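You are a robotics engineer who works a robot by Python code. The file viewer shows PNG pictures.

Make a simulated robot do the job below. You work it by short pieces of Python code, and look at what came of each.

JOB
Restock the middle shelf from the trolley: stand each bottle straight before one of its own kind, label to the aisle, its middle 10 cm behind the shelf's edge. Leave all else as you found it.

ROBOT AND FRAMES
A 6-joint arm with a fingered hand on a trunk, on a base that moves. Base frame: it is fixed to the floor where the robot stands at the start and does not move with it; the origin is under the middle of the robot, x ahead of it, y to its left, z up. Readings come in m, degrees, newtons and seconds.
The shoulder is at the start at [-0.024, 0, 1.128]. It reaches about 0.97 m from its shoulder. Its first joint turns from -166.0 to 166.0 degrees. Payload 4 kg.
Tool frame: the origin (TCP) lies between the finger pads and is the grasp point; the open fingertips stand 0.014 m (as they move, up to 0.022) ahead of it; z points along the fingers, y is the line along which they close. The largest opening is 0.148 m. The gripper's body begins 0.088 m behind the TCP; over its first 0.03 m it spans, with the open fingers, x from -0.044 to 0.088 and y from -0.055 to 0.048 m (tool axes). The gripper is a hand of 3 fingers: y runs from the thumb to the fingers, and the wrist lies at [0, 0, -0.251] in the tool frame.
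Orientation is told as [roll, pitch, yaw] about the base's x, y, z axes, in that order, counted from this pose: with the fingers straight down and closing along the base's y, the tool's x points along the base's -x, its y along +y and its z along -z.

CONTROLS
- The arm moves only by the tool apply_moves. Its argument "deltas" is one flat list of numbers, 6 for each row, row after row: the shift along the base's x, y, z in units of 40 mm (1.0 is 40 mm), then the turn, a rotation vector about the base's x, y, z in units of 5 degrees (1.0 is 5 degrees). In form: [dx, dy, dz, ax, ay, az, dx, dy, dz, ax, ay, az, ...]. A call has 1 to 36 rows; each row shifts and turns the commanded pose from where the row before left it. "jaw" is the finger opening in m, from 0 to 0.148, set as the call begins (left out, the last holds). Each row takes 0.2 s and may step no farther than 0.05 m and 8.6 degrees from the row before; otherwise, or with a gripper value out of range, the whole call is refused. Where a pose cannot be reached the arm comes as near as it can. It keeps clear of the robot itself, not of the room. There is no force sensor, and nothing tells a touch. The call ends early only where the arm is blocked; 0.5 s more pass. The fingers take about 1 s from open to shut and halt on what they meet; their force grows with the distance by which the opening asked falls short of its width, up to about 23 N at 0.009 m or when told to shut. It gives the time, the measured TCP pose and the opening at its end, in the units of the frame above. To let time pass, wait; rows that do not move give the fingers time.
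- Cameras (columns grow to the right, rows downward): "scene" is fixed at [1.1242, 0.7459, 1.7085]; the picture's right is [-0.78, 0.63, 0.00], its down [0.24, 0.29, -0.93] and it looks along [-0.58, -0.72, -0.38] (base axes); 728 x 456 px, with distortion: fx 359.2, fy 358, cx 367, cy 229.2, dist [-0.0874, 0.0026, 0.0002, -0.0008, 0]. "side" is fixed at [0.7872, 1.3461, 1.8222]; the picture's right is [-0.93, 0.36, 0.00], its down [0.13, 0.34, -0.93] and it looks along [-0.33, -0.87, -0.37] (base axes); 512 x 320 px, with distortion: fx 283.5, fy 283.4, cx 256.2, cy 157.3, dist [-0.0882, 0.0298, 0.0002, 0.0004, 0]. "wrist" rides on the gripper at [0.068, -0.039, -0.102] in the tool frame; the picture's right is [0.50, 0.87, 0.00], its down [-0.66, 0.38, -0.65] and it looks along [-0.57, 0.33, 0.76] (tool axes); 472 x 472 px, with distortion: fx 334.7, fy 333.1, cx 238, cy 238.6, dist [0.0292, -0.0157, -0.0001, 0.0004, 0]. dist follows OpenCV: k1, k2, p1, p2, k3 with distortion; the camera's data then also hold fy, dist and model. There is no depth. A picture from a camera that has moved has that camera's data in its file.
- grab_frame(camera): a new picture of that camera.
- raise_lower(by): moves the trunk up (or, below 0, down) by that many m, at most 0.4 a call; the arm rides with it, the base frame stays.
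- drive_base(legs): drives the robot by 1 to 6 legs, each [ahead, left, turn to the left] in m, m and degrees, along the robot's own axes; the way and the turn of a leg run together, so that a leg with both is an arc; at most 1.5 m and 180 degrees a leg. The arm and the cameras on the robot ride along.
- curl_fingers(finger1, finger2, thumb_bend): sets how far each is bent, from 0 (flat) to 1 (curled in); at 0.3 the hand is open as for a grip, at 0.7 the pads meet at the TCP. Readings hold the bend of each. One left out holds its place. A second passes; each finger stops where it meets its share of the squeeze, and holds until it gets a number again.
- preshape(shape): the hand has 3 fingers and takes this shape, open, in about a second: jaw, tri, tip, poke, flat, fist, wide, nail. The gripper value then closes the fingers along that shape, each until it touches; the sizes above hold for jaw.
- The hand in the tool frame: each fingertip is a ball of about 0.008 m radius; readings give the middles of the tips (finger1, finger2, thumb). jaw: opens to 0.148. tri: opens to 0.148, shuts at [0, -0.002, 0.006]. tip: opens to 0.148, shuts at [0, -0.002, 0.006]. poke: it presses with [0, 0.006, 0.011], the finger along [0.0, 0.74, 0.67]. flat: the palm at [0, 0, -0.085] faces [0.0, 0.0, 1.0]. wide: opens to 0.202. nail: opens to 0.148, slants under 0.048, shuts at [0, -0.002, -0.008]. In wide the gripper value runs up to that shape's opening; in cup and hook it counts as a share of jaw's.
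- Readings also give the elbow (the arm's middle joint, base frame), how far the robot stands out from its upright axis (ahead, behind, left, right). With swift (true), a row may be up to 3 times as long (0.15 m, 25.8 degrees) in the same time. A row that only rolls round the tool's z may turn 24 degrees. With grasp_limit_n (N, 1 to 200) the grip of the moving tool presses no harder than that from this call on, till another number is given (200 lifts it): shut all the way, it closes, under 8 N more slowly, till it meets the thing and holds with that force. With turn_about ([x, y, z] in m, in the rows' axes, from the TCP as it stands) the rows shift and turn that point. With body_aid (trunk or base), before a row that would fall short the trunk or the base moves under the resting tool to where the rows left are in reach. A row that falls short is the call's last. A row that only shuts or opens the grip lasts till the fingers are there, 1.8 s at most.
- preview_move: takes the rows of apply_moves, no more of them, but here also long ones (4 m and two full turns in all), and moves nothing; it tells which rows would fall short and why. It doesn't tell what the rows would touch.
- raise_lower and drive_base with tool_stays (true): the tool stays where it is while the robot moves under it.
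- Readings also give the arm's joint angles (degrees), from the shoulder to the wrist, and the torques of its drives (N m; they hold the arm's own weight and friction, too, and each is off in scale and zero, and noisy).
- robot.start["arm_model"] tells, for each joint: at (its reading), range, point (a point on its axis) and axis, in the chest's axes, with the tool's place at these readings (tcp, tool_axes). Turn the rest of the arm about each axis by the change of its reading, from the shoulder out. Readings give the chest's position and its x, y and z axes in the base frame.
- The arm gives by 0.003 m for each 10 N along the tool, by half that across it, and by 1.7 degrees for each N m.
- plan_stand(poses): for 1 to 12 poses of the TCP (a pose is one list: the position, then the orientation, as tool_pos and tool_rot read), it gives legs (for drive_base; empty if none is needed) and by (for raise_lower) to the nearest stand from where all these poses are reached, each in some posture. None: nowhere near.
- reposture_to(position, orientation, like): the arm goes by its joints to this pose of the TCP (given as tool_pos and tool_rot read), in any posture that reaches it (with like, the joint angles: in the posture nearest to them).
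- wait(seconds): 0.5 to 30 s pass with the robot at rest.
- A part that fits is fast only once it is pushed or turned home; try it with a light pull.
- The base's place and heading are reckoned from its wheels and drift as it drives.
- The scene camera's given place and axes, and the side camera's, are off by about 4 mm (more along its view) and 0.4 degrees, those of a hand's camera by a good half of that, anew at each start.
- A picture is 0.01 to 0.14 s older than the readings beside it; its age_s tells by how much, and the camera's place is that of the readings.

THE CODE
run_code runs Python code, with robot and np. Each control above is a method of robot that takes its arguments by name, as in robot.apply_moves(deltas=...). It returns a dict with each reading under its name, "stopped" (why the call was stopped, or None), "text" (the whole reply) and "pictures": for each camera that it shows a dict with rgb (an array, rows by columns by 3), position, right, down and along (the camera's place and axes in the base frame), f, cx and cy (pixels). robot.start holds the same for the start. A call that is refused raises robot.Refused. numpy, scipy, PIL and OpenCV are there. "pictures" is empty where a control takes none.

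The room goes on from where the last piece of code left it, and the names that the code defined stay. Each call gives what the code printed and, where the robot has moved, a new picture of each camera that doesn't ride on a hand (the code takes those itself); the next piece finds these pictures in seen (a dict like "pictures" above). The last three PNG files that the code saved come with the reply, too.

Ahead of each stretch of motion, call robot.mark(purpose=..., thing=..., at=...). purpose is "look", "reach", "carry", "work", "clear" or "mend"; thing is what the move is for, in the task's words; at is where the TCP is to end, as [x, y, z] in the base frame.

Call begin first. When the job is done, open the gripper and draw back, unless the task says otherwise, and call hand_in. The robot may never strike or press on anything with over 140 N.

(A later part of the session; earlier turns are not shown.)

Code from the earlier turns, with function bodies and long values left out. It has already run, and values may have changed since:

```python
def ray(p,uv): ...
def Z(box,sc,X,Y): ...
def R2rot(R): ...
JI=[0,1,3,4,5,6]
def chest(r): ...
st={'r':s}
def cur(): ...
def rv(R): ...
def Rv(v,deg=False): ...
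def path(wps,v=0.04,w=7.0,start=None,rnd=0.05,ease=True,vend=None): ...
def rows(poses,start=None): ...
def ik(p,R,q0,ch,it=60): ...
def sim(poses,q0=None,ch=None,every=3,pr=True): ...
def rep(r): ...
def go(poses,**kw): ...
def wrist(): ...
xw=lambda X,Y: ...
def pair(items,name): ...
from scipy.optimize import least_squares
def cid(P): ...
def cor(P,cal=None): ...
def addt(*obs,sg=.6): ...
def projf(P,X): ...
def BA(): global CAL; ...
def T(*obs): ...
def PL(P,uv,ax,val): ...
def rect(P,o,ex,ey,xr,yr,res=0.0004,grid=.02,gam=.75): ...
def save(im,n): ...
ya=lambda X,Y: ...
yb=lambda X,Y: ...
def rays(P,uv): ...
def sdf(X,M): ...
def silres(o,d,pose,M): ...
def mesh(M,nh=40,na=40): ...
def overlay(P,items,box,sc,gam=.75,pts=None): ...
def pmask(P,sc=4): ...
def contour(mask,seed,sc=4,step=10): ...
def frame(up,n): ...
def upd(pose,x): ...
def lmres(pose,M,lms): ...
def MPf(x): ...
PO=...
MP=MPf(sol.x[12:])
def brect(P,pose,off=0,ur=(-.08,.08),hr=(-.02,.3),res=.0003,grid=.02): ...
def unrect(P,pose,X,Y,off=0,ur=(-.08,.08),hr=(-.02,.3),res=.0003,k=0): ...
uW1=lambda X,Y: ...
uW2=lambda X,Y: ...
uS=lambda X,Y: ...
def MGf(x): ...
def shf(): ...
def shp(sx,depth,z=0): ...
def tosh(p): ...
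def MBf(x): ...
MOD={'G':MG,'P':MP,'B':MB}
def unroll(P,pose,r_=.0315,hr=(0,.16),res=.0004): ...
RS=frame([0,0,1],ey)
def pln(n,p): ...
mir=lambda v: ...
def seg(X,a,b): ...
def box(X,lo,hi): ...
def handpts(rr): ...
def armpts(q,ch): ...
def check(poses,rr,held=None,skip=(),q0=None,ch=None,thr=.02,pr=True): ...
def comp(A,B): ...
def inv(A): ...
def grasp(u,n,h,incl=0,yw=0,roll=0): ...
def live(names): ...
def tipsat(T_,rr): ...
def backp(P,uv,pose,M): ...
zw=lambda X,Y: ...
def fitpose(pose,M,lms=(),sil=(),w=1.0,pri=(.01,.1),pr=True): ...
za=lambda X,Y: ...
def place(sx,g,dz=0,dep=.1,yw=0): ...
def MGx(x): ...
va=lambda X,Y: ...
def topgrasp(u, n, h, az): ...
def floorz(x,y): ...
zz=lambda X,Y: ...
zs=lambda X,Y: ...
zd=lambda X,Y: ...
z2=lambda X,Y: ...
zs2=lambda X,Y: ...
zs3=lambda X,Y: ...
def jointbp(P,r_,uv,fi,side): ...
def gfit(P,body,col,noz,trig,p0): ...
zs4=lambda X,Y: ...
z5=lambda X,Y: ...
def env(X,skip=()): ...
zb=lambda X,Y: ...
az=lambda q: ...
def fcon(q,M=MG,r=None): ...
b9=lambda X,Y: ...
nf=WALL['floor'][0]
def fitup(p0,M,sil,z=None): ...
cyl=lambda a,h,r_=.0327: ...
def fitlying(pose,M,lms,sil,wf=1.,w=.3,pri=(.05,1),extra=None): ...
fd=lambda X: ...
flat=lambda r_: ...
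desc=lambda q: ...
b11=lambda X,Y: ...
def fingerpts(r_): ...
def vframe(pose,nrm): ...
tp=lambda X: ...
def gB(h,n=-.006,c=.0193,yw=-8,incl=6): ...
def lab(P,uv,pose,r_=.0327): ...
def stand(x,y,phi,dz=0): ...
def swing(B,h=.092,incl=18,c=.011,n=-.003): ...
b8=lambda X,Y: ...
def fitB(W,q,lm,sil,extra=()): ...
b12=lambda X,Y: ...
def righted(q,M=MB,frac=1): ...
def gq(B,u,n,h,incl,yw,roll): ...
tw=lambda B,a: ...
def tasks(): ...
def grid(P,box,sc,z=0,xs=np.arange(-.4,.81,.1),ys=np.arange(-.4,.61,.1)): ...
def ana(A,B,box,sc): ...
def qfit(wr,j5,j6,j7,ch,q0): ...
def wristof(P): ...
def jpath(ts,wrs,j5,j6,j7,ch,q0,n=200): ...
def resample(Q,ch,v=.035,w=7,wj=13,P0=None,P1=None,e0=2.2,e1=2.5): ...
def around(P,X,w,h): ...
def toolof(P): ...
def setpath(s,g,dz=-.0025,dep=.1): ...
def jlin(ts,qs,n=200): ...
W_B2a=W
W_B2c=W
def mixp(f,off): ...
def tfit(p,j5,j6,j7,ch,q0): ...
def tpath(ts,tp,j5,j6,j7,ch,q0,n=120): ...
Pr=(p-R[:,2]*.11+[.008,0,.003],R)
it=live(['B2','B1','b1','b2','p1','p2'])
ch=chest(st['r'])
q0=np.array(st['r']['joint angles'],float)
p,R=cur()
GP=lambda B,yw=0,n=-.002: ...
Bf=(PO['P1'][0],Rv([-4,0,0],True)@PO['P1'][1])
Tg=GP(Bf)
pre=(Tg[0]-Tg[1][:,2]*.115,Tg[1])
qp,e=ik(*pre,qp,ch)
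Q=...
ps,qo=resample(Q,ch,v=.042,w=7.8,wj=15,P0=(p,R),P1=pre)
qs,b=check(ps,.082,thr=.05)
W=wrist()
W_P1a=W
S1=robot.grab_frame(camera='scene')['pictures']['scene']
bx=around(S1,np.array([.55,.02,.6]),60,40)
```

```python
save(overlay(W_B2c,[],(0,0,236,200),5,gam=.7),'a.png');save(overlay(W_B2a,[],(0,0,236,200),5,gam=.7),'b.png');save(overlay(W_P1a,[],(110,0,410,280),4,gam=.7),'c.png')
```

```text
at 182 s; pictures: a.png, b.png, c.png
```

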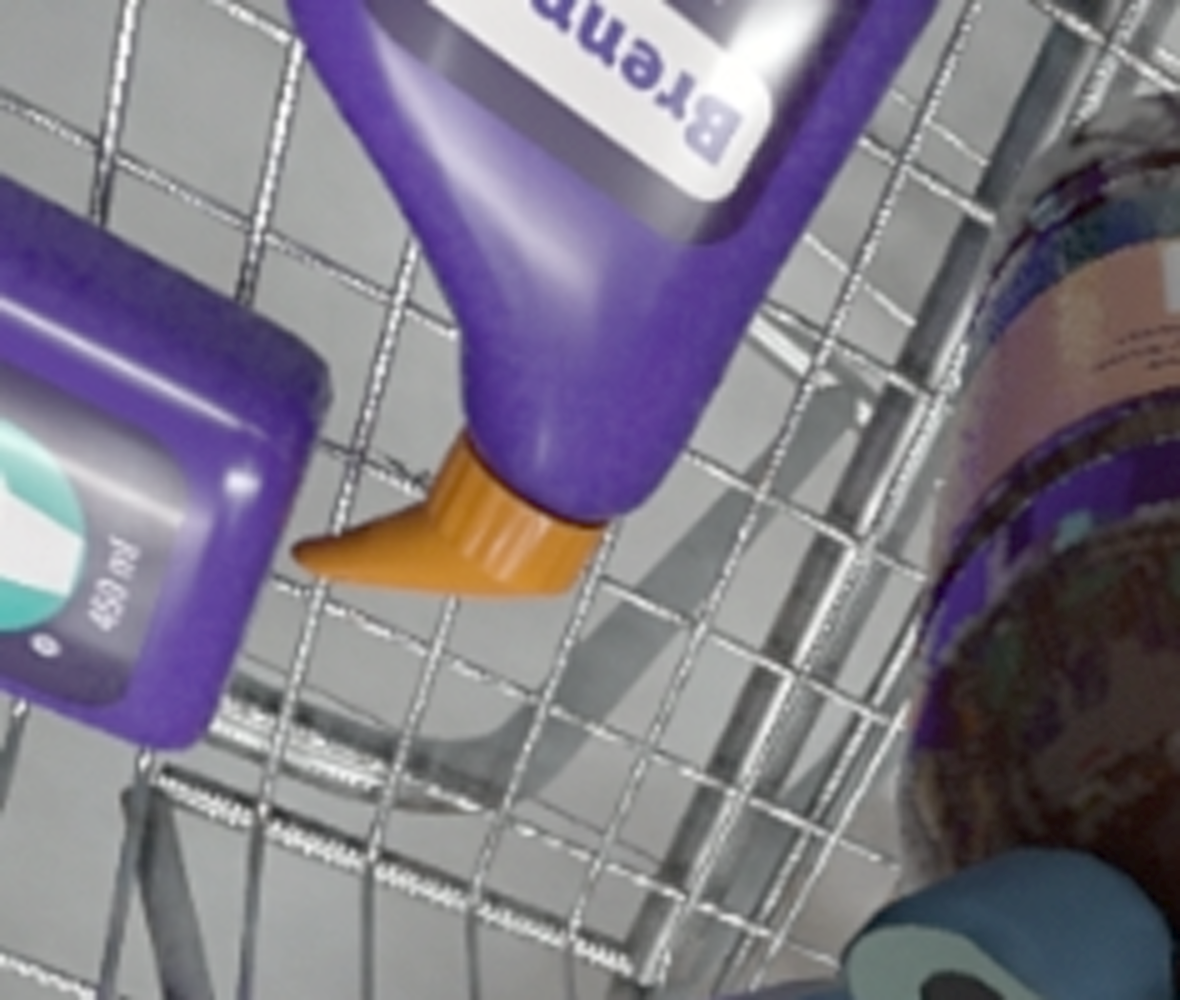

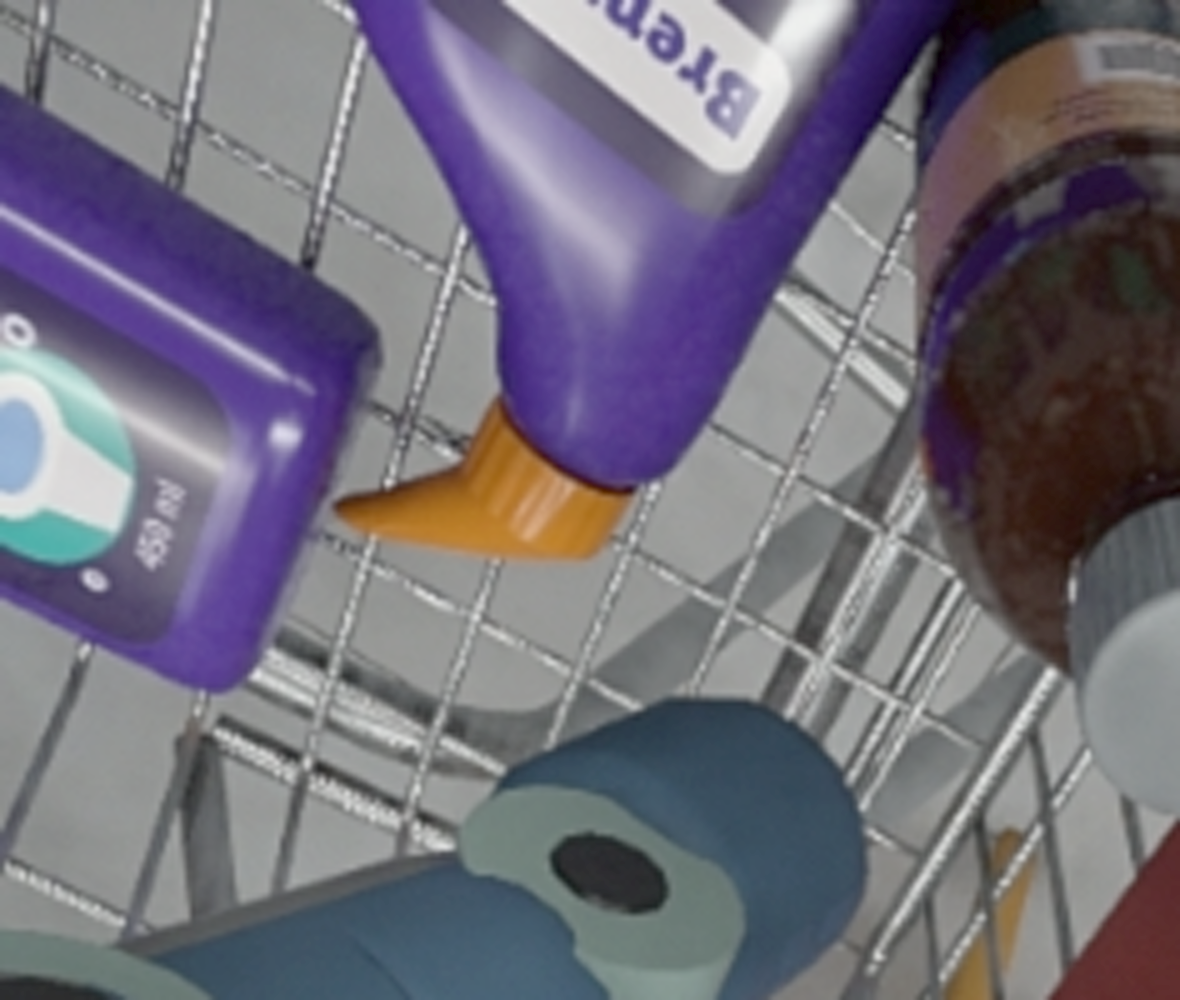

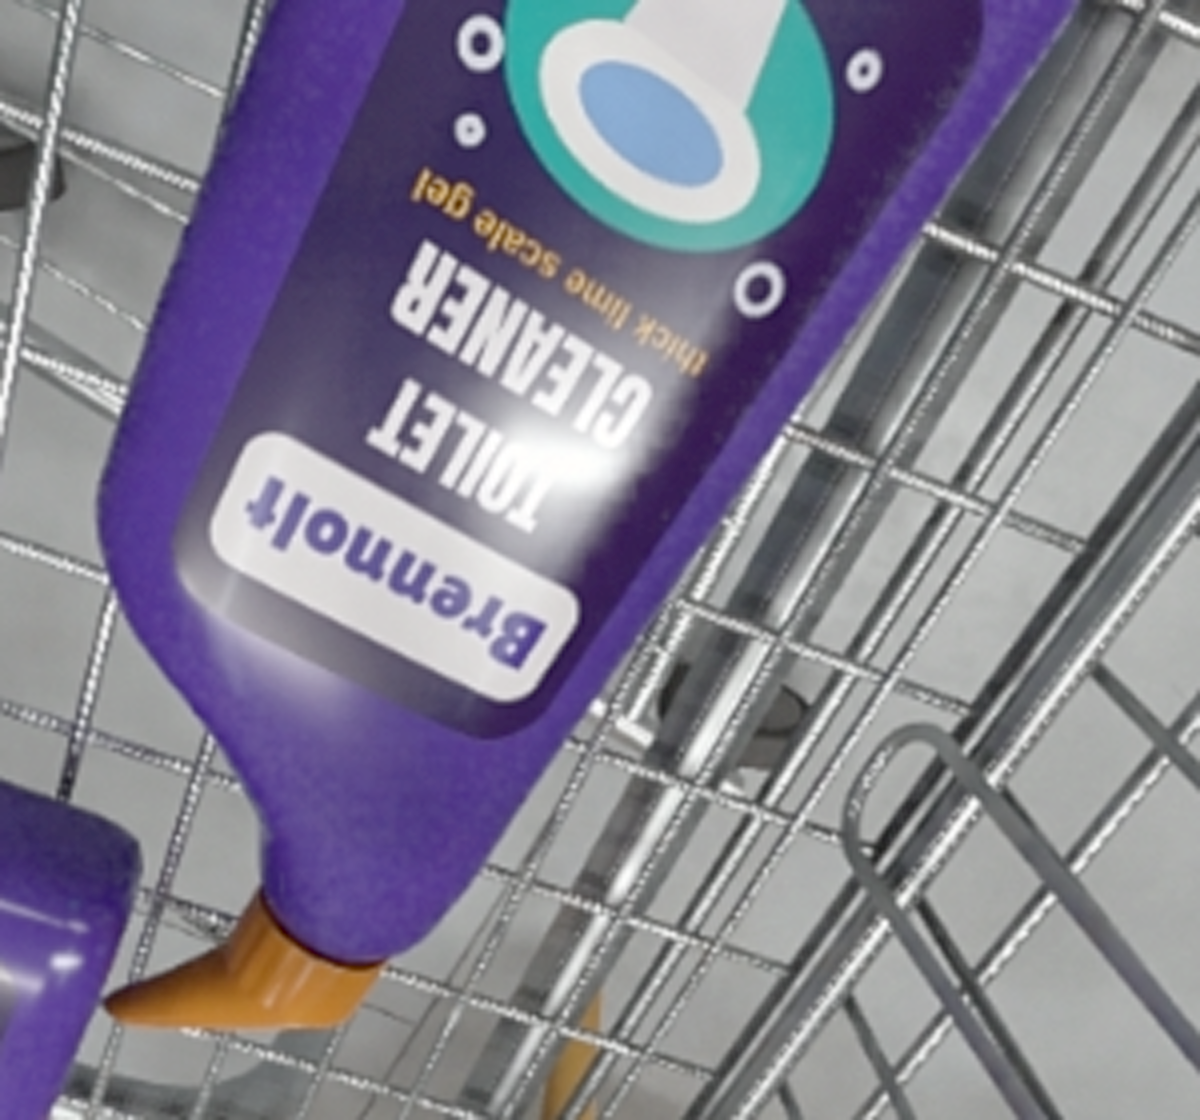

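```python
za=lambda X,Y:Z((0,0),5,X,Y);zc=lambda X,Y:Z((110,0),4,X,Y)
for nm,a_,b_,c_ in[('B',(708,132),(730,105),(515,640)),('e',(620,68),(648,38),(447,597)),('tip',(294,552),(336,510),(105,1004))]:
    print(nm,T((W_B2c,za(*a_)),(W_B2a,za(*b_)),(W_P1a,zc(*c_))))
silA=[za(*x) for x in[(288,8),(340,110),(410,225),(460,320),(465,410),(445,462),(425,508),(360,527),(380,588),(480,595),(560,592),(595,550),(650,495),(700,415),(760,305),(850,150),(930,12)]]
silB=[za(*x) for x in[(355,5),(410,110),(465,210),(497,300),(500,385),(480,432),(462,467),(400,487),(420,548),(520,558),(585,556),(620,515),(675,465),(725,385),(785,280),(870,130),(935,30)]]
silC=[zc(*x) for x in[(268,10),(215,140),(165,275),(125,410),(100,510),(120,600),(195,710),(255,810),(262,885),(225,945),(165,975),(180,1027),(325,1028),(375,980),(420,930),(490,840),(570,730),(670,585),(770,435),(870,290),(970,150),(1068,10)]]
SL=[rays(W_B2c,silA),rays(W_B2a,silB),rays(W_P1a,silC)]
def mkP(y):
    a,b,e,hs,cn,rn,h1,h2,h3,ct,ht=y
    t=np.array([0,.15,.35,.6,.8,1.]);sm=t*t*(3-2*t);hh=hs+(h1-hs)*t
    rn2=rn+.0025
    M=dict(h=np.r_[0,.004,hh,h2-.001,h2,h3,ht],c=np.r_[0,0,cn*sm,cn,cn,cn,ct],a=np.r_[a-.003,a,a+(rn2-a)*sm,rn2,rn,rn,.003],b=np.r_[b-.003,b,b+(rn2-b)*sm,rn2,rn,rn,.003],e=np.r_[e,e,e+(2-e)*sm,2,2,2,2],L=dict(MP['L']))
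    M['L']['tip']=[ct,0,ht];return M
y0=np.array([.0434,.0226,3.18,.122,-.028,.0135,.185,.195,.211,.0026,.2315]);ys=np.array([.001,.001,.3,.01,.005,.002,.01,.005,.005,.005,.003])
lms=[('tip',W_B2c,za(297,552)),('tip',W_B2a,za(339,510)),('tip',W_P1a,zc(108,1004)),('name',W_P1a,zc(393,566)),('logo',W_P1a,zc(668,72)),('logo',S1,Z(bx[:2],10,972,312))]
def f(x,wf):
    q=upd(Bf,x[:6]);M=mkP(y0+x[6:]*ys*1000)
    o=[silres(O,d,q,M) for O,d in SL]+[lmres(q,M,lms[:-1])*.7,lmres(q,M,lms[-1:])*.15,x[6:]*.7,[(q[1][:,0]@nf)*.03*wf,(q[1][:,2]@nf)*.05*wf]]
    return np.concatenate(o)*1000
for wf in(0,1):
    so=least_squares(f,np.zeros(17),args=(wf,),loss='soft_l1',x_scale=.001,max_nfev=60)
    q=upd(Bf,so.x[:6]);y=y0+so.x[6:]*ys*1000;M2=mkP(y);desc(q);print(y.round(4),'rms',np.sqrt((so.fun**2).mean()).round(2),'h over floor',fd(q[0]+q[1][:,2]*.06).round(4))
save(overlay(W_P1a,[(q,M2)],(110,0,410,280),4,gam=.7),'c.png');save(overlay(S1,[(q,M2)],bx,10),'b.png');save(overlay(W_B2c,[(q,M2)],(0,0,236,200),5,gam=.7),'a.png')
```

```text
B (array([0.4981, 0.0995, 0.608 ]), [0.0009, 0.0005, 0.0004])
e (array([0.496 , 0.0855, 0.6145]), [0.0001, 0.0009, 0.0009])
tip (array([0.6187, 0.0691, 0.5917]), [0.0015, 0.0007, 0.0011])
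base [0.3848 0.0762 0.5899] up [ 1.    -0.013  0.003] u [-0.013 -0.992  0.126] n [-0.002  0.126  0.992]
[ 0.0445  0.0226  3.2032  0.124  -0.0277  0.0142  0.1857  0.195   0.211   0.0028  0.2361] rms 0.86 h over floor 0.0292
base [0.3849 0.0764 0.5893] up [ 1.    -0.014  0.008] u [-0.015 -0.993  0.118] n [-0.006  0.118  0.993]
[ 0.0445  0.0226  3.1911  0.1241 -0.0277  0.0141  0.1853  0.195   0.2107  0.0027  0.2357] rms 0.87 h over floor 0.0289
at 182 s; pictures: c.png, b.png, a.png
```

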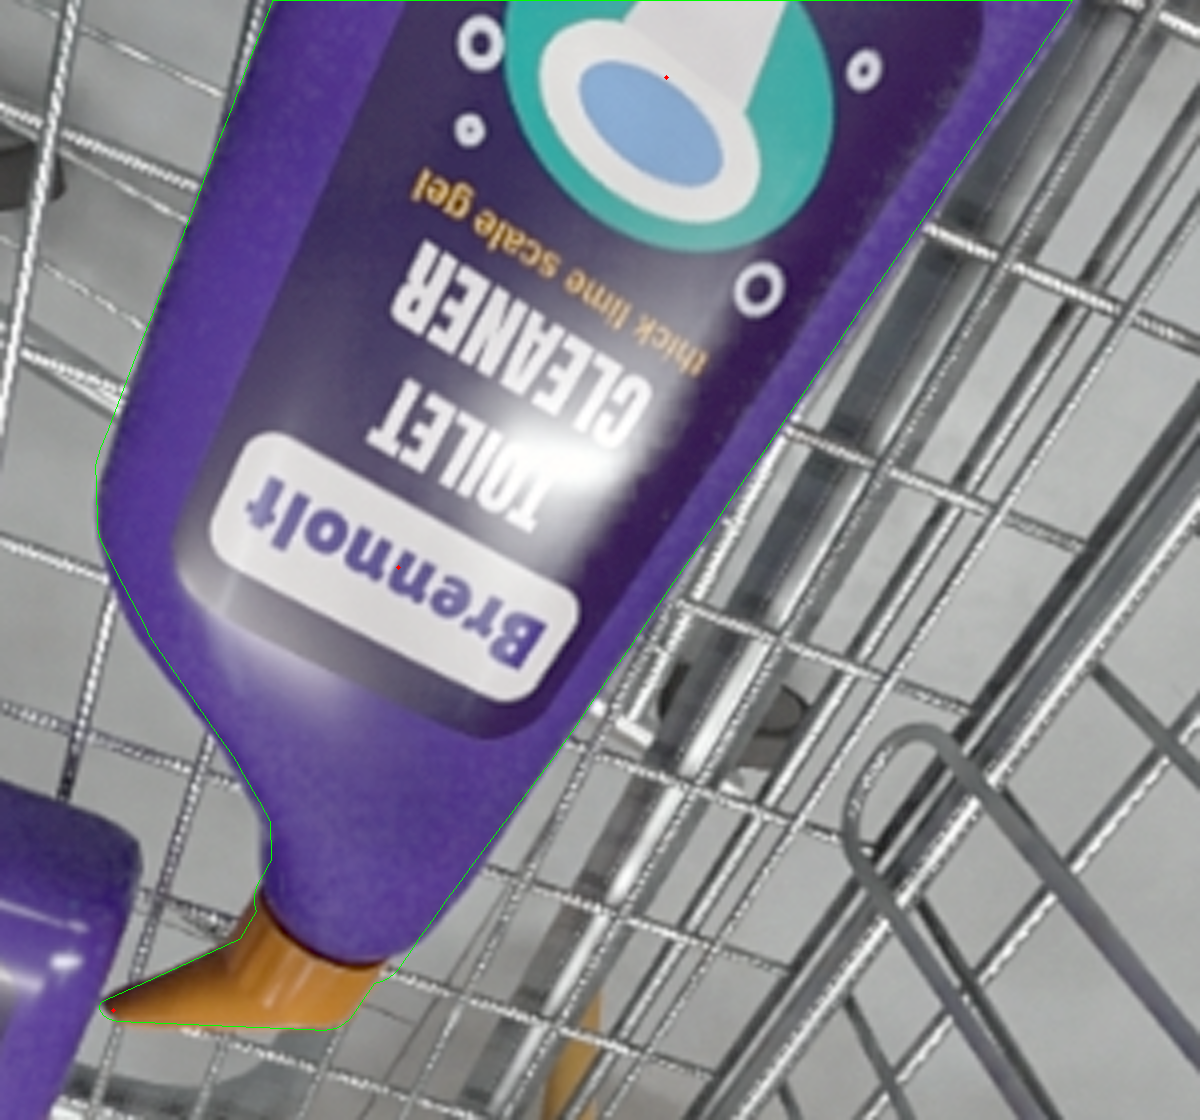

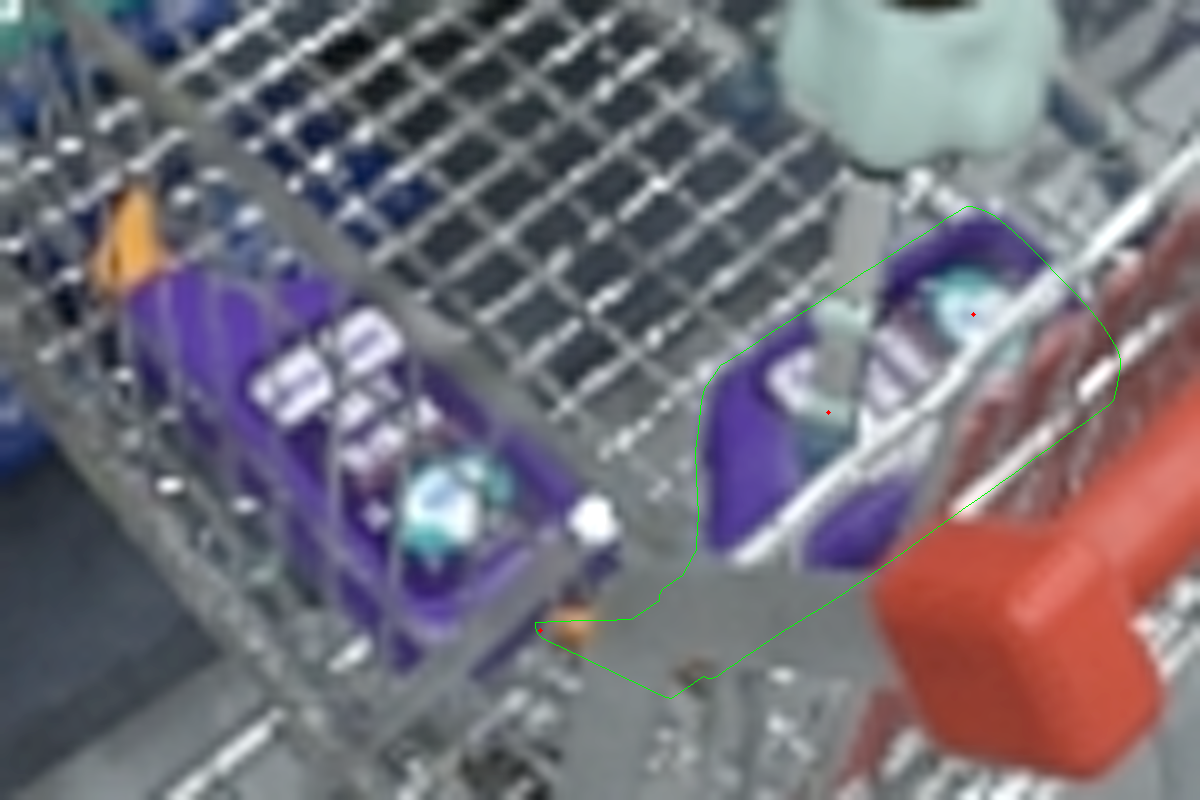

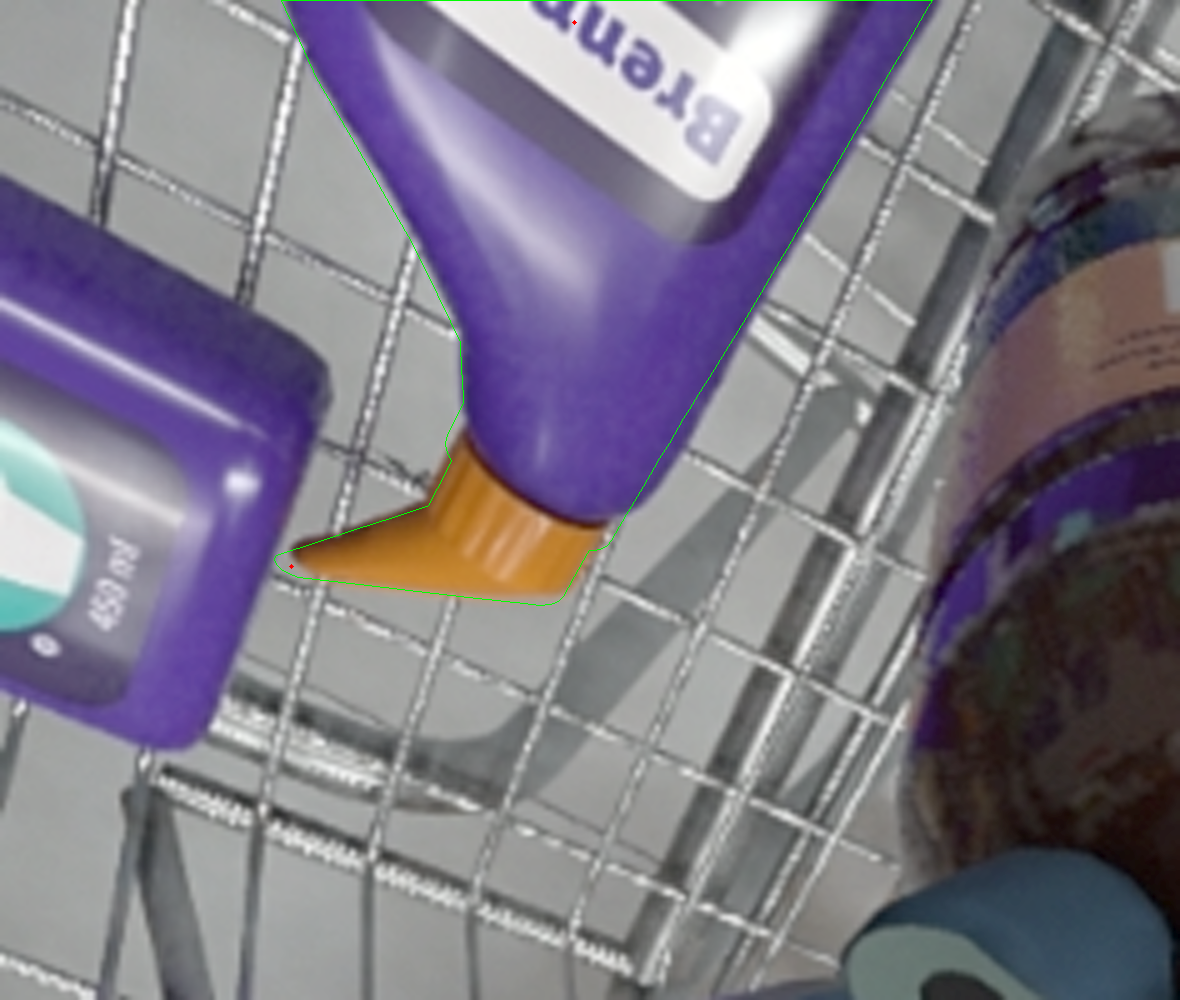

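```python
MP_old=MP;y[1]=.0238;MP=mkP(y);MOD['P']=MP;PO['P1']=(q[0]-nf*.0005,q[1]);q=PO['P1']
def onsurf(P,uv,pose,M):
    O,d=ray(cor(P),uv);t=np.arange(.03,.6,.0002);X=(O+t[:,None]*d-pose[0])@pose[1];return X[np.argmax(sdf(X,M)<0)]
for k,uv in dict(B=(515,640),t=(265,505),e=(447,597),name=(393,566),R=(417,290),C=(622,408),T2=(395,415),bub1=(481,43),bub2=(469,130),bub3=(864,70),bub4=(759,290),bowl=(652,123),logo=(668,72)).items():
    MP['L'][k]=onsurf(W_P1a,zc(*uv),q,MP);print(k,MP['L'][k].round(4))
GP=lambda B,yw=0,n=-.002:gq(B,-.020,n,.097,3,yw,0)
Tg=GP(q);ps=path([(Tg[0]-Tg[1][:,2]*.05,Tg[1]),Tg],v=.028,vend=4,rnd=.02)
qs,b=check(ps,.082,thr=.03);assert min(v[0] for v in b.values())>.003
go(ps)
W=wrist();W_P1b=W;save(overlay(W,live(['P1']),(0,0,472,472),2.5),'a.png')
```

```text
B [-0.0216 -0.0229  0.1126]
t [ 0.0212 -0.0231  0.1114]
e [-0.0085 -0.0237  0.1111]
name [ 0.0009 -0.0237  0.1106]
R [ 0.0154 -0.0234  0.0753]
C [-0.0167 -0.0235  0.0747]
T2 [ 0.0107 -0.0237  0.0908]
bub1 [ 0.0213 -0.0229  0.0478]
bub2 [ 0.0182 -0.0233  0.0562]
bub3 [-0.0208 -0.023   0.0268]
bub4 [-0.0248 -0.0225  0.053 ]
bowl [-0.001  -0.0237  0.0443]
logo [ 0.0003 -0.0236  0.039 ]
7 rows; ik err 0.0001 max dq [1. 4. 3. 5. 1. 5.] end q [  4.  71.  88. -23.  17. -71.] min [  4.  56.  88. -23.  17. -85.] max [  5.  71.  99. -10.  20. -71.]
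  f1-floor 4mm@6; f0-P1 7mm@6; f1-P1 7mm@6; f2-P1 8mm@6; f2-floor 9mm@6; f0-floor 12mm@6; f0-rear 26mm@6
{'stopped': None, 'clock': 183.4, 'tool_pos': [0.4824, 0.0932, 0.5842], 'tool_rot': [-6.5, 2.7, -1.3], 'finger_gap': 0.148, 'bend': [0.3, 0.3, 0.3], 'joint angles': [4.3, 71.7, 0.0, 87.7, -21.7, 16.7, -71.9]}
err [ 0.0002 -0.0014 -0.001 ] [ 0.28  0.17 -0.16]
at 183 s; pictures: scene, side, a.png
```

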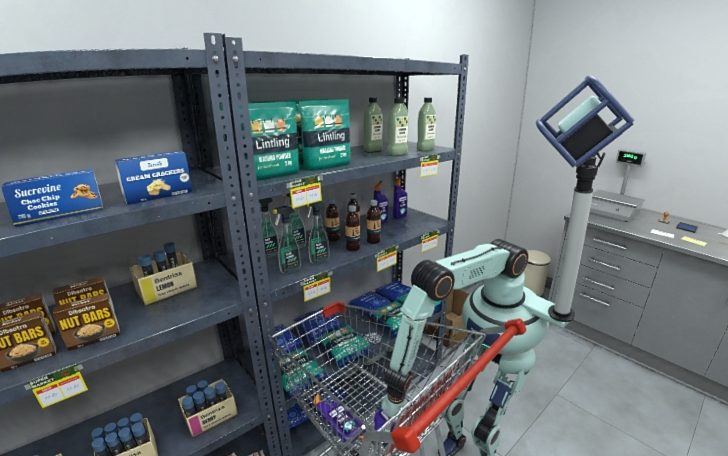

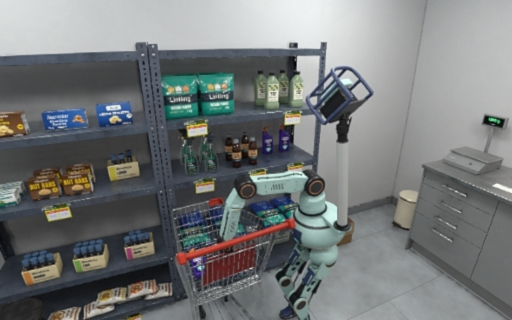

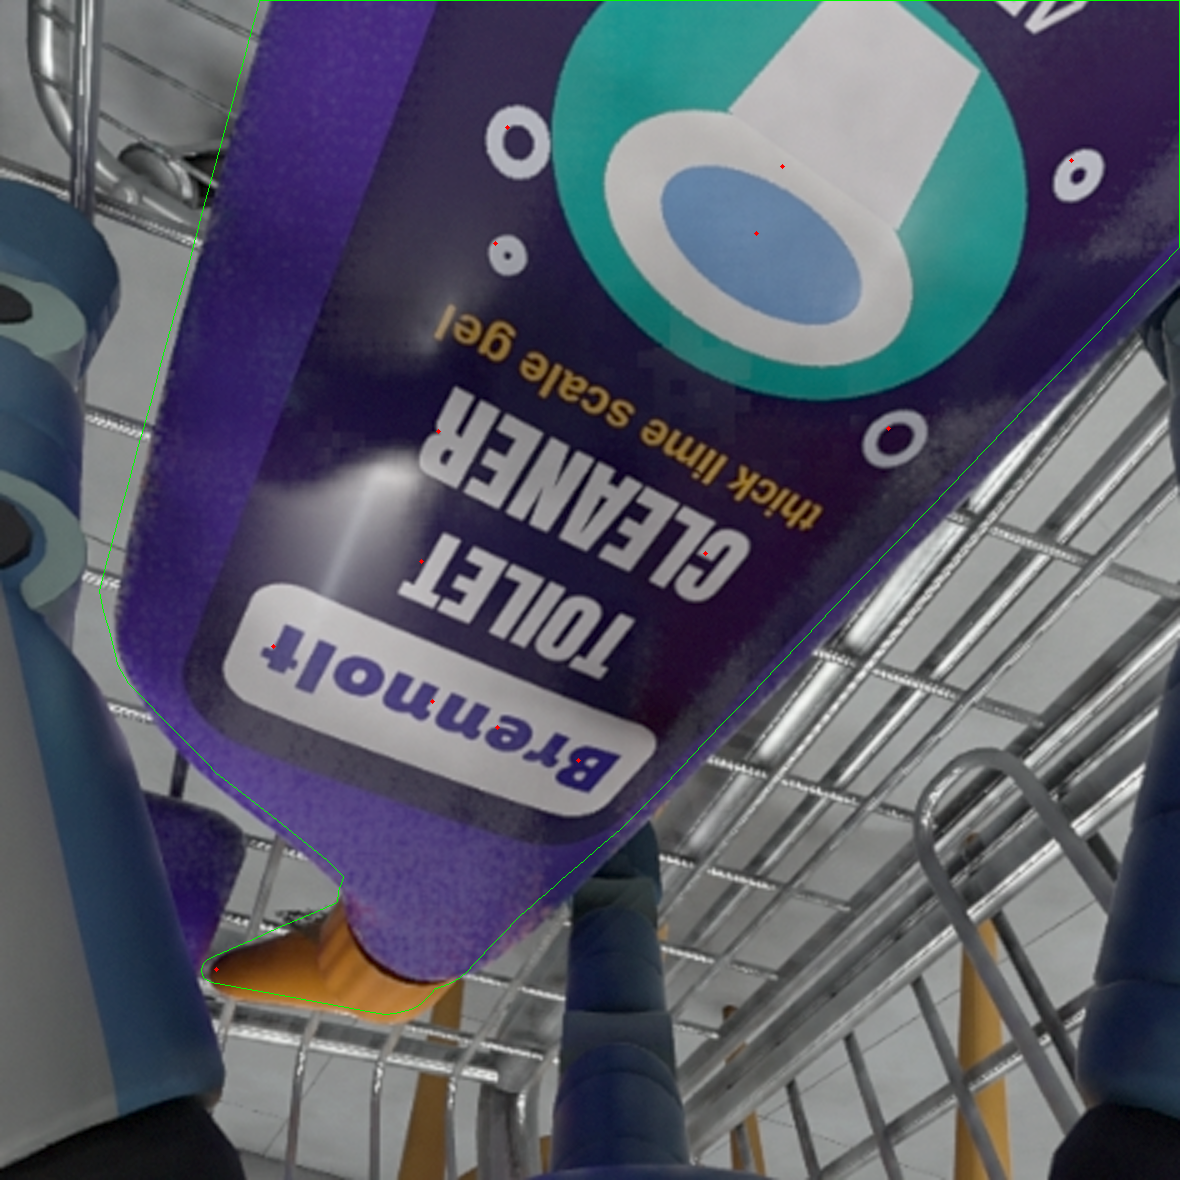

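```python
lmb=dict(B=(585,768),t=(283,650),e=(503,735),R=(447,440),C=(712,562),bub1=(518,142),bub2=(507,255),bub3=(1078,175),bub4=(895,438),bowl=(761,245),tip=(213,972))
def fitP(W,q,lm,sil=None,extra=(),pri=(.03,.5)):
    for k in range(2):q=fitpose(q,MP,lms=[(k_,W,zw(*p)) for k_,p in lm.items()]+list(extra),sil=[(W,[zw(*p) for p in sil],1.)] if sil else [],pri=pri,pr=k==1)
    desc(q);return q
q=fitP(W,PO['P1'],lmb);PO['P1']=q
rep(robot.curl_fingers(finger1=.8,finger2=.8,thumb_bend=.8));print(st['r']['fingertips'],st['r']['joint torques'])
W=wrist();W_P1c=W;save(overlay(W,live(['P1']),(0,0,472,472),2.5),'a.png')
```

```text
shift [ 0.  0. -0.] turn [ 0. -0. -0.] rms 0.18
base [0.3854 0.0779 0.5886] up [ 1.    -0.021  0.011] u [-0.022 -0.993  0.119] n [-0.009  0.119  0.993]
{'stopped': None, 'clock': 184.6, 'tool_pos': [0.4822, 0.0934, 0.5858], 'tool_rot': [-6.6, 2.6, -1.4], 'finger_gap': 0.0964, 'bend': [0.41, 0.38, 0.34], 'joint angles': [4.3, 71.6, 0.0, 87.7, -21.9, 16.7, -71.7]}
[[0.0503, 0.0352, 0.0104], [-0.0561, 0.0366, 0.0097], [-0.0002, -0.0637, 0.0102]] [-1.11, -22.04, -0.47, -2.4, 0.01, -0.3, 0.0]
at 185 s; pictures: scene, side, a.png
```

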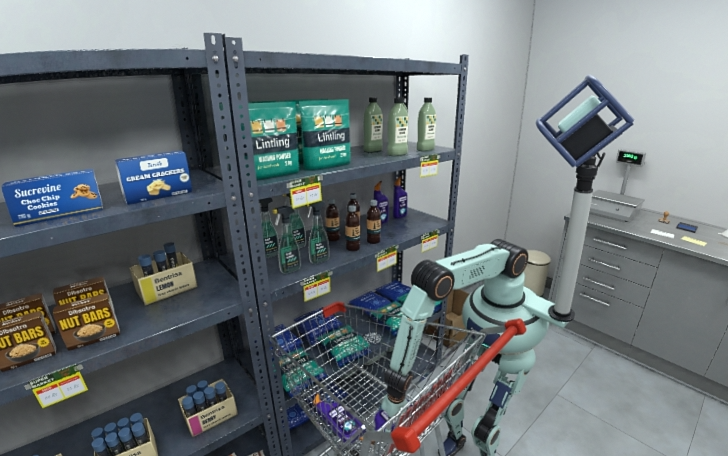

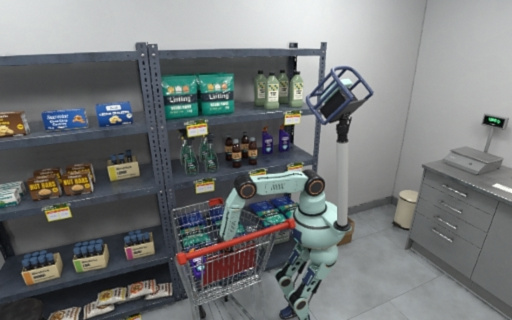

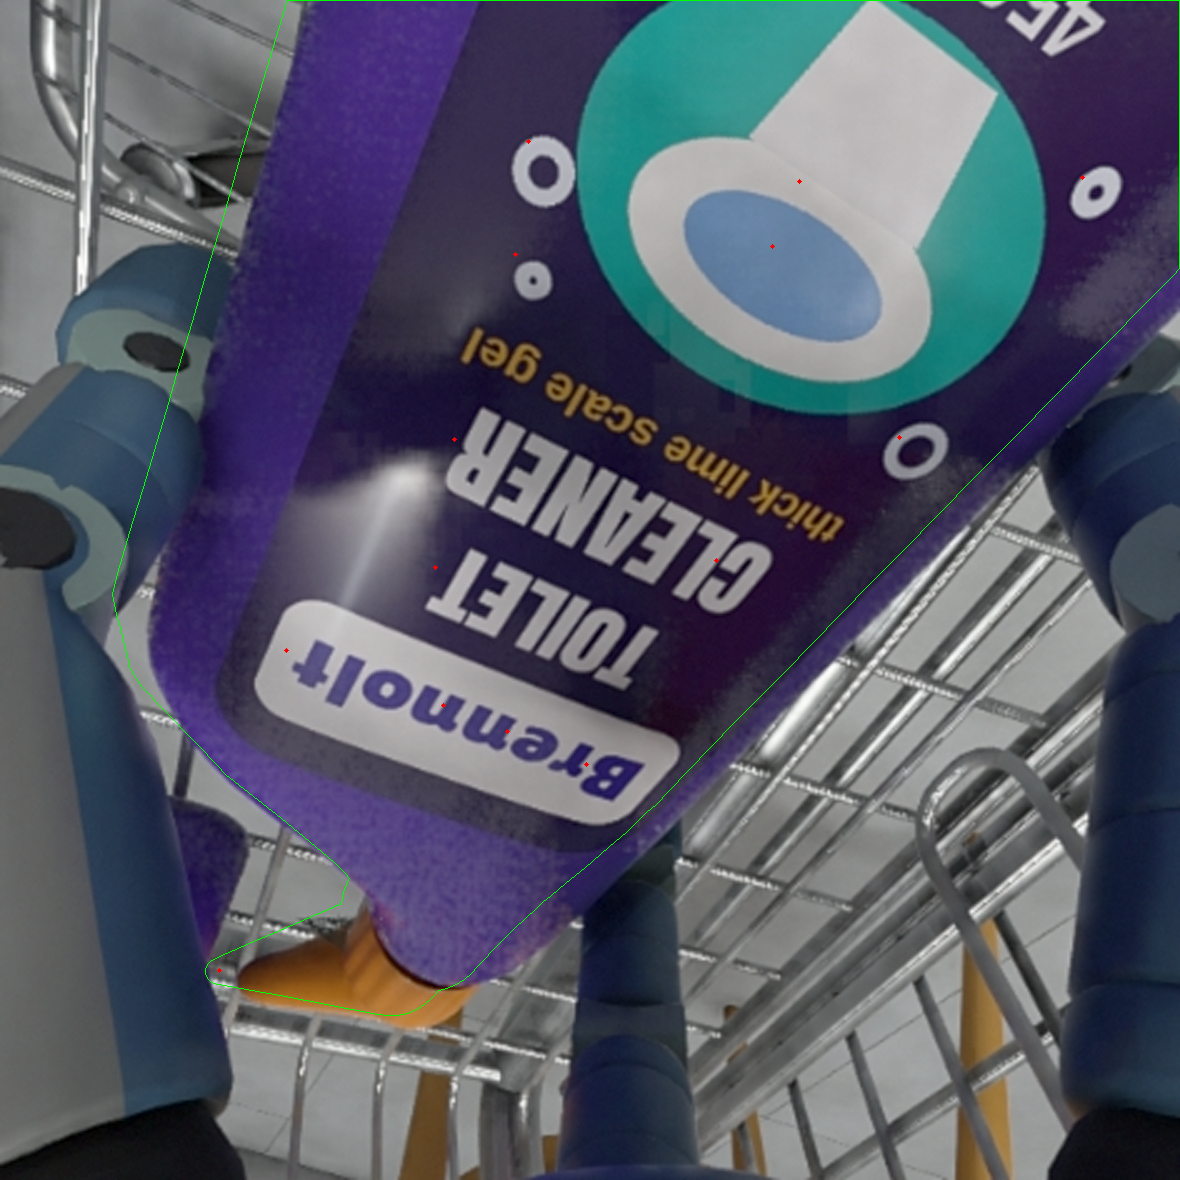

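```python
lmc=dict(B=(612,777),t=(314,664),e=(532,745),R=(474,460),C=(735,574),bub1=(544,171),bub2=(533,280),bub3=(1095,192),bub4=(916,451),bowl=(783,265),tip=(243,985))
q=fitP(W,PO['P1'],lmc);g=comp(inv(q),cur());print(g[0],g[1].round(3))
p,R=cur();robot.mark(purpose='carry',thing='purple toilet cleaner bottle',at=place(-.234,g)[0].round(3).tolist())
go(path([(p+[-.006,-.004,.07],R)],v=.022));print(st['r']['fingertips'],st['r']['joint torques'])
W=wrist();W_P1d=W;qh=comp(cur(),inv(g));save(overlay(W,[(qh,MP)],(0,0,472,472),2.5),'a.png')
```

```text
shift [ 0.  0. -0.] turn [ 0. -0. -0.] rms 0.18
base [0.3864 0.0794 0.5877] up [ 1.    -0.     0.018] u [-0.002 -0.994  0.108] n [-0.018  0.108  0.994]
[-0.0143  0.0021  0.0957] [[-0.017 -1.     0.006]
 [-0.065  0.007  0.998]
 [-0.998  0.017 -0.066]]
{'stopped': None, 'clock': 186.2, 'tool_pos': [0.4776, 0.0899, 0.6556], 'tool_rot': [-6.8, 2.6, -1.3], 'finger_gap': 0.0981, 'bend': [0.37, 0.34, 0.36], 'joint angles': [4.7, 61.1, 0.0, 97.0, -21.0, 17.8, -73.2]}
err [ 0.0014  0.0005 -0.0002] [-0.2   0.    0.11]
[[0.0551, 0.0393, 0.0098], [-0.0616, 0.0412, 0.0058], [0.0005, -0.0594, 0.0122]] [0.43, -23.36, -0.4, -3.3, -0.11, 0.38, 0.07]
at 186 s; pictures: scene, side, a.png
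```

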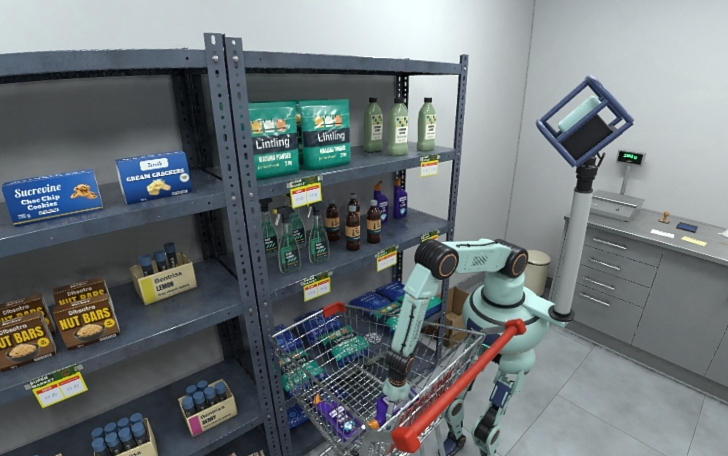

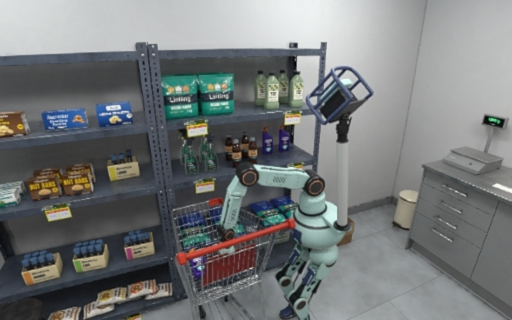

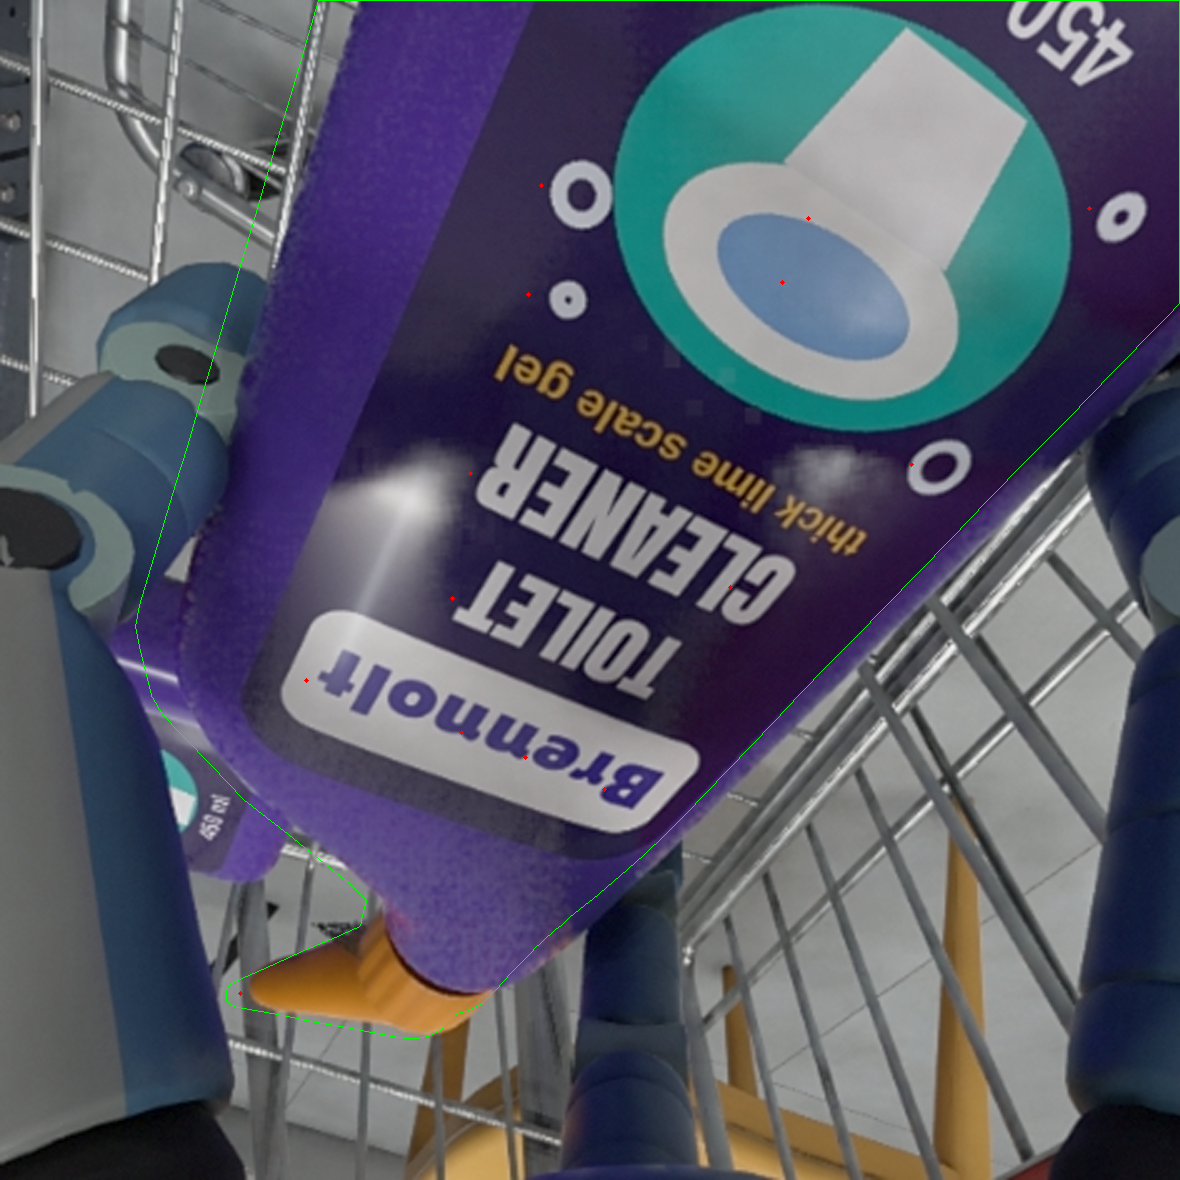

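```python
lmd=dict(B=(634,787),t=(339,673),e=(555,754),R=(504,474),C=(758,588),bub1=(581,194),bub2=(568,299),bub3=(1121,217),bub4=(940,467),bowl=(813,286),tip=(253,992))
qh=fitP(W,qh,lmd);g=comp(inv(qh),cur());print(g[0],g[1].round(3));fcon(qh,MP)
ch=chest(st['r']);print(ch[0])
for s_,dep in[(-.234,.1),(-.234,.0),(-.12,-.01),(-.085,.1),(-.085,.0),(0,0),(0,-.03),(.1,-.03),(.2,-.05)]:
    P_=place(s_,g,.02,dep);q2,e=ik(*P_,np.array([100,15,0,130,-10,-45,-80.]),ch);print(s_,dep,q2[JI].round(0),round(e,4),np.linalg.norm(wristof(P_)-[.003,.16,1.129]).round(3))
```

```text
shift [ 0.  0. -0.] turn [ 0. -0. -0.] rms 0.25
base [0.381  0.0795 0.6555] up [ 1.    -0.002  0.022] u [-0.004 -0.994  0.106] n [-0.022  0.106  0.994]
[-0.0108  0.001   0.0966] [[-0.014 -1.     0.011]
 [-0.07   0.012  0.997]
 [-0.997  0.013 -0.07 ]]
f0 [ 0.06   0.035 -0.046] [-0.047 -0.049  0.041] 0.0266
f0 [ 0.06   0.035 -0.035] [-0.047 -0.038  0.04 ] 0.0162
f0 [ 0.06   0.035 -0.025] [-0.047 -0.027  0.038] 0.0057
f0 [ 0.061  0.035 -0.014] [-0.047 -0.017  0.037] -0.003
f0 [ 0.06   0.034 -0.003] [-0.046 -0.006  0.038] -0.0073
f0 [0.059 0.034 0.007] [-0.045  0.004  0.038] -0.0082
f1 [-0.055  0.032 -0.054] [-0.042 -0.049  0.155] 0.0245
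f1 [-0.061  0.035 -0.046] [-0.046 -0.04   0.161] 0.0182
f1 [-0.063  0.036 -0.035] [-0.046 -0.029  0.162] 0.009
f1 [-0.064  0.037 -0.025] [-0.047 -0.019  0.162] 0.0007
f1 [-0.065  0.038 -0.014] [-0.048 -0.008  0.163] -0.0047
f1 [-0.065  0.037 -0.003] [-0.047  0.002  0.162] -0.0061
f1 [-0.064  0.037  0.007] [-0.047  0.013  0.161] -0.0033
f2 [ 0.    -0.067 -0.046] [ 0.055 -0.046  0.099] 0.028
f2 [ 0.    -0.066 -0.035] [ 0.055 -0.035  0.098] 0.0176
f2 [ 0.    -0.065 -0.025] [ 0.054 -0.024  0.097] 0.0079
f2 [ 0.    -0.064 -0.014] [ 0.053 -0.014  0.097] 0.0011
f2 [ 0.    -0.062 -0.003] [ 0.051 -0.003  0.096] -0.0027
f2 [ 0.    -0.059  0.007] [0.049 0.007 0.095] -0.0046
[-0.0241  0.1589  1.1309]
-0.234 0.1 [121.  38. 114. -37. -63. -65.] 0.0 0.457
-0.234 0.0 [129.  31. 129. -43. -72. -69.] 0.0 0.376
-0.12 -0.01 [114.  24. 142. -26. -74. -76.] 0.0 0.306
-0.085 0.1 [102.  30. 125. -16. -63. -75.] 0.0 0.399
-0.085 0.0 [107.  23. 143. -19. -73. -77.] 0.0 0.303
0 0 [ 91.  20. 145.  -3. -71. -81.] 0.0 0.288
0 -0.03 [ 91.  17. 147.  -3. -74. -81.] 0.038 0.258
0.1 -0.03 [ 70.  16. 147.  20. -71. -87.] 0.0111 0.274
0.2 -0.05 [ 50.  16. 143.  41. -70. -96.] 0.0 0.306
at 186 s; pictures: none, as the robot has not moved
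```

```python
q0=np.array(st['r']['joint angles'],float);p,R=cur();s=-.232
Pin=place(s,g,.016,.075);qe,e=ik(*Pin,np.array([120,35,0,118,-38,-65,-66.]),ch);print(qe.round(0))
Pm=place(-.01,g,.03,.018);qm,e=ik(*Pm,np.array([91,20,0,145,-3,-71,-81.]),ch);print(qm.round(0),Pm[0])
tp=[p,[.47,.045,.85],[.455,-.09,1.02],[.355,-.245,1.115],[.18,-.358,1.14],Pm[0],place(-.14,g,.024,.035)[0],Pin[0]]
ts=np.r_[0,np.cumsum(np.linalg.norm(np.diff(np.array(tp,float),axis=0),axis=1))];ts/=ts[-1];print(ts.round(2))
Q=tpath(ts,tp,[q0[4],-15,-8,-2,0,qm[4],-23,qe[4]],[q0[5],5,-24,-53,-68,qm[5],-69,qe[5]],[q0[6],-75,-79,-82,-82,qm[6],-74,qe[6]],ch,q0,n=200)
ps,qo=resample(Q,ch,v=.036,w=6.5,wj=12,P0=(p,R),P1=Pin,e1=4)
qs,b=check(ps,.07,held=('P1',inv(g)),thr=.05)
for i in range(0,len(ps),3):print(i,ps[i][0].round(3),qs[i][JI].round(0),'up',comp(ps[i],inv(g))[1][:,2].round(2))
print(robot.preview_move(deltas=rows(ps[:36]))['text'])
```

```text
[122.  37.   0. 118. -37. -65. -67.]
[ 93.  19.   0. 142.  -5. -68. -80.] [ 0.0014 -0.3965  1.1356]
[0.   0.16 0.33 0.5  0.67 0.81 0.92 1.  ]
38 rows; ik err 0.0000 max dq [5. 6. 5. 6. 5. 6.] end q [122.  37. 118. -37. -65. -67.] min [  5.   7.  99. -37. -69. -82.] max [122.  58. 144.   0.  17. -67.]
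  held-shelf 16mm@37; held-tag 32mm@32; cam-shelf 40mm@37; held-B2 42mm@26; f0-shelf 43mm@37; held-near 43mm@9; cam-tag 43mm@37; f2-B2 46mm@24; cam-near 47mm@6
0 [0.477 0.089 0.672] [  5.  58.  99. -21.  17. -73.] up [ 1.   -0.01  0.04]
3 [0.474 0.071 0.772] [  8.  43. 113. -18.  12. -74.] up [ 0.98 -0.1   0.17]
6 [0.469 0.036 0.871] [ 14.  27. 125. -16.   3. -74.] up [ 0.9  -0.2   0.38]
9 [ 0.463 -0.025  0.956] [ 22.  15. 134. -10. -11. -78.] up [ 0.73 -0.29  0.63]
12 [ 0.453 -0.1    1.028] [ 31.   9. 139.  -7. -26. -79.] up [ 0.48 -0.29  0.83]
15 [ 0.411 -0.179  1.084] [ 41.   7. 143.  -4. -41. -81.] up [ 0.25 -0.23  0.94]
18 [ 0.346 -0.254  1.118] [ 51.   9. 144.  -2. -54. -82.] up [ 0.1  -0.13  0.99]
21 [ 0.264 -0.317  1.134] [ 62.  13. 144.  -0. -64. -82.] up [ 0.01 -0.04  1.  ]
24 [ 0.169 -0.362  1.14 ] [ 73.  16. 144.   0. -68. -82.] up [-0.    0.01  1.  ]
27 [ 0.066 -0.385  1.138] [ 85.  17. 144.  -2. -68. -81.] up [0. 0. 1.]
30 [-0.037 -0.403  1.134] [ 98.  21. 141.  -8. -68. -79.] up [-0.  0.  1.]
33 [-0.141 -0.422  1.129] [114.  28. 133. -25. -69. -73.] up [-0.01  0.01  1.  ]
36 [-0.211 -0.457  1.122] [121.  36. 120. -36. -66. -67.] up [-0.  0.  1.]
every row is in reach
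fingertips at the last pose, as now bent (base frame): [[-0.157, -0.454, 1.069], [-0.157, -0.457, 1.186], [-0.257, -0.459, 1.122]]
at 186 s; pictures: scene, side
```

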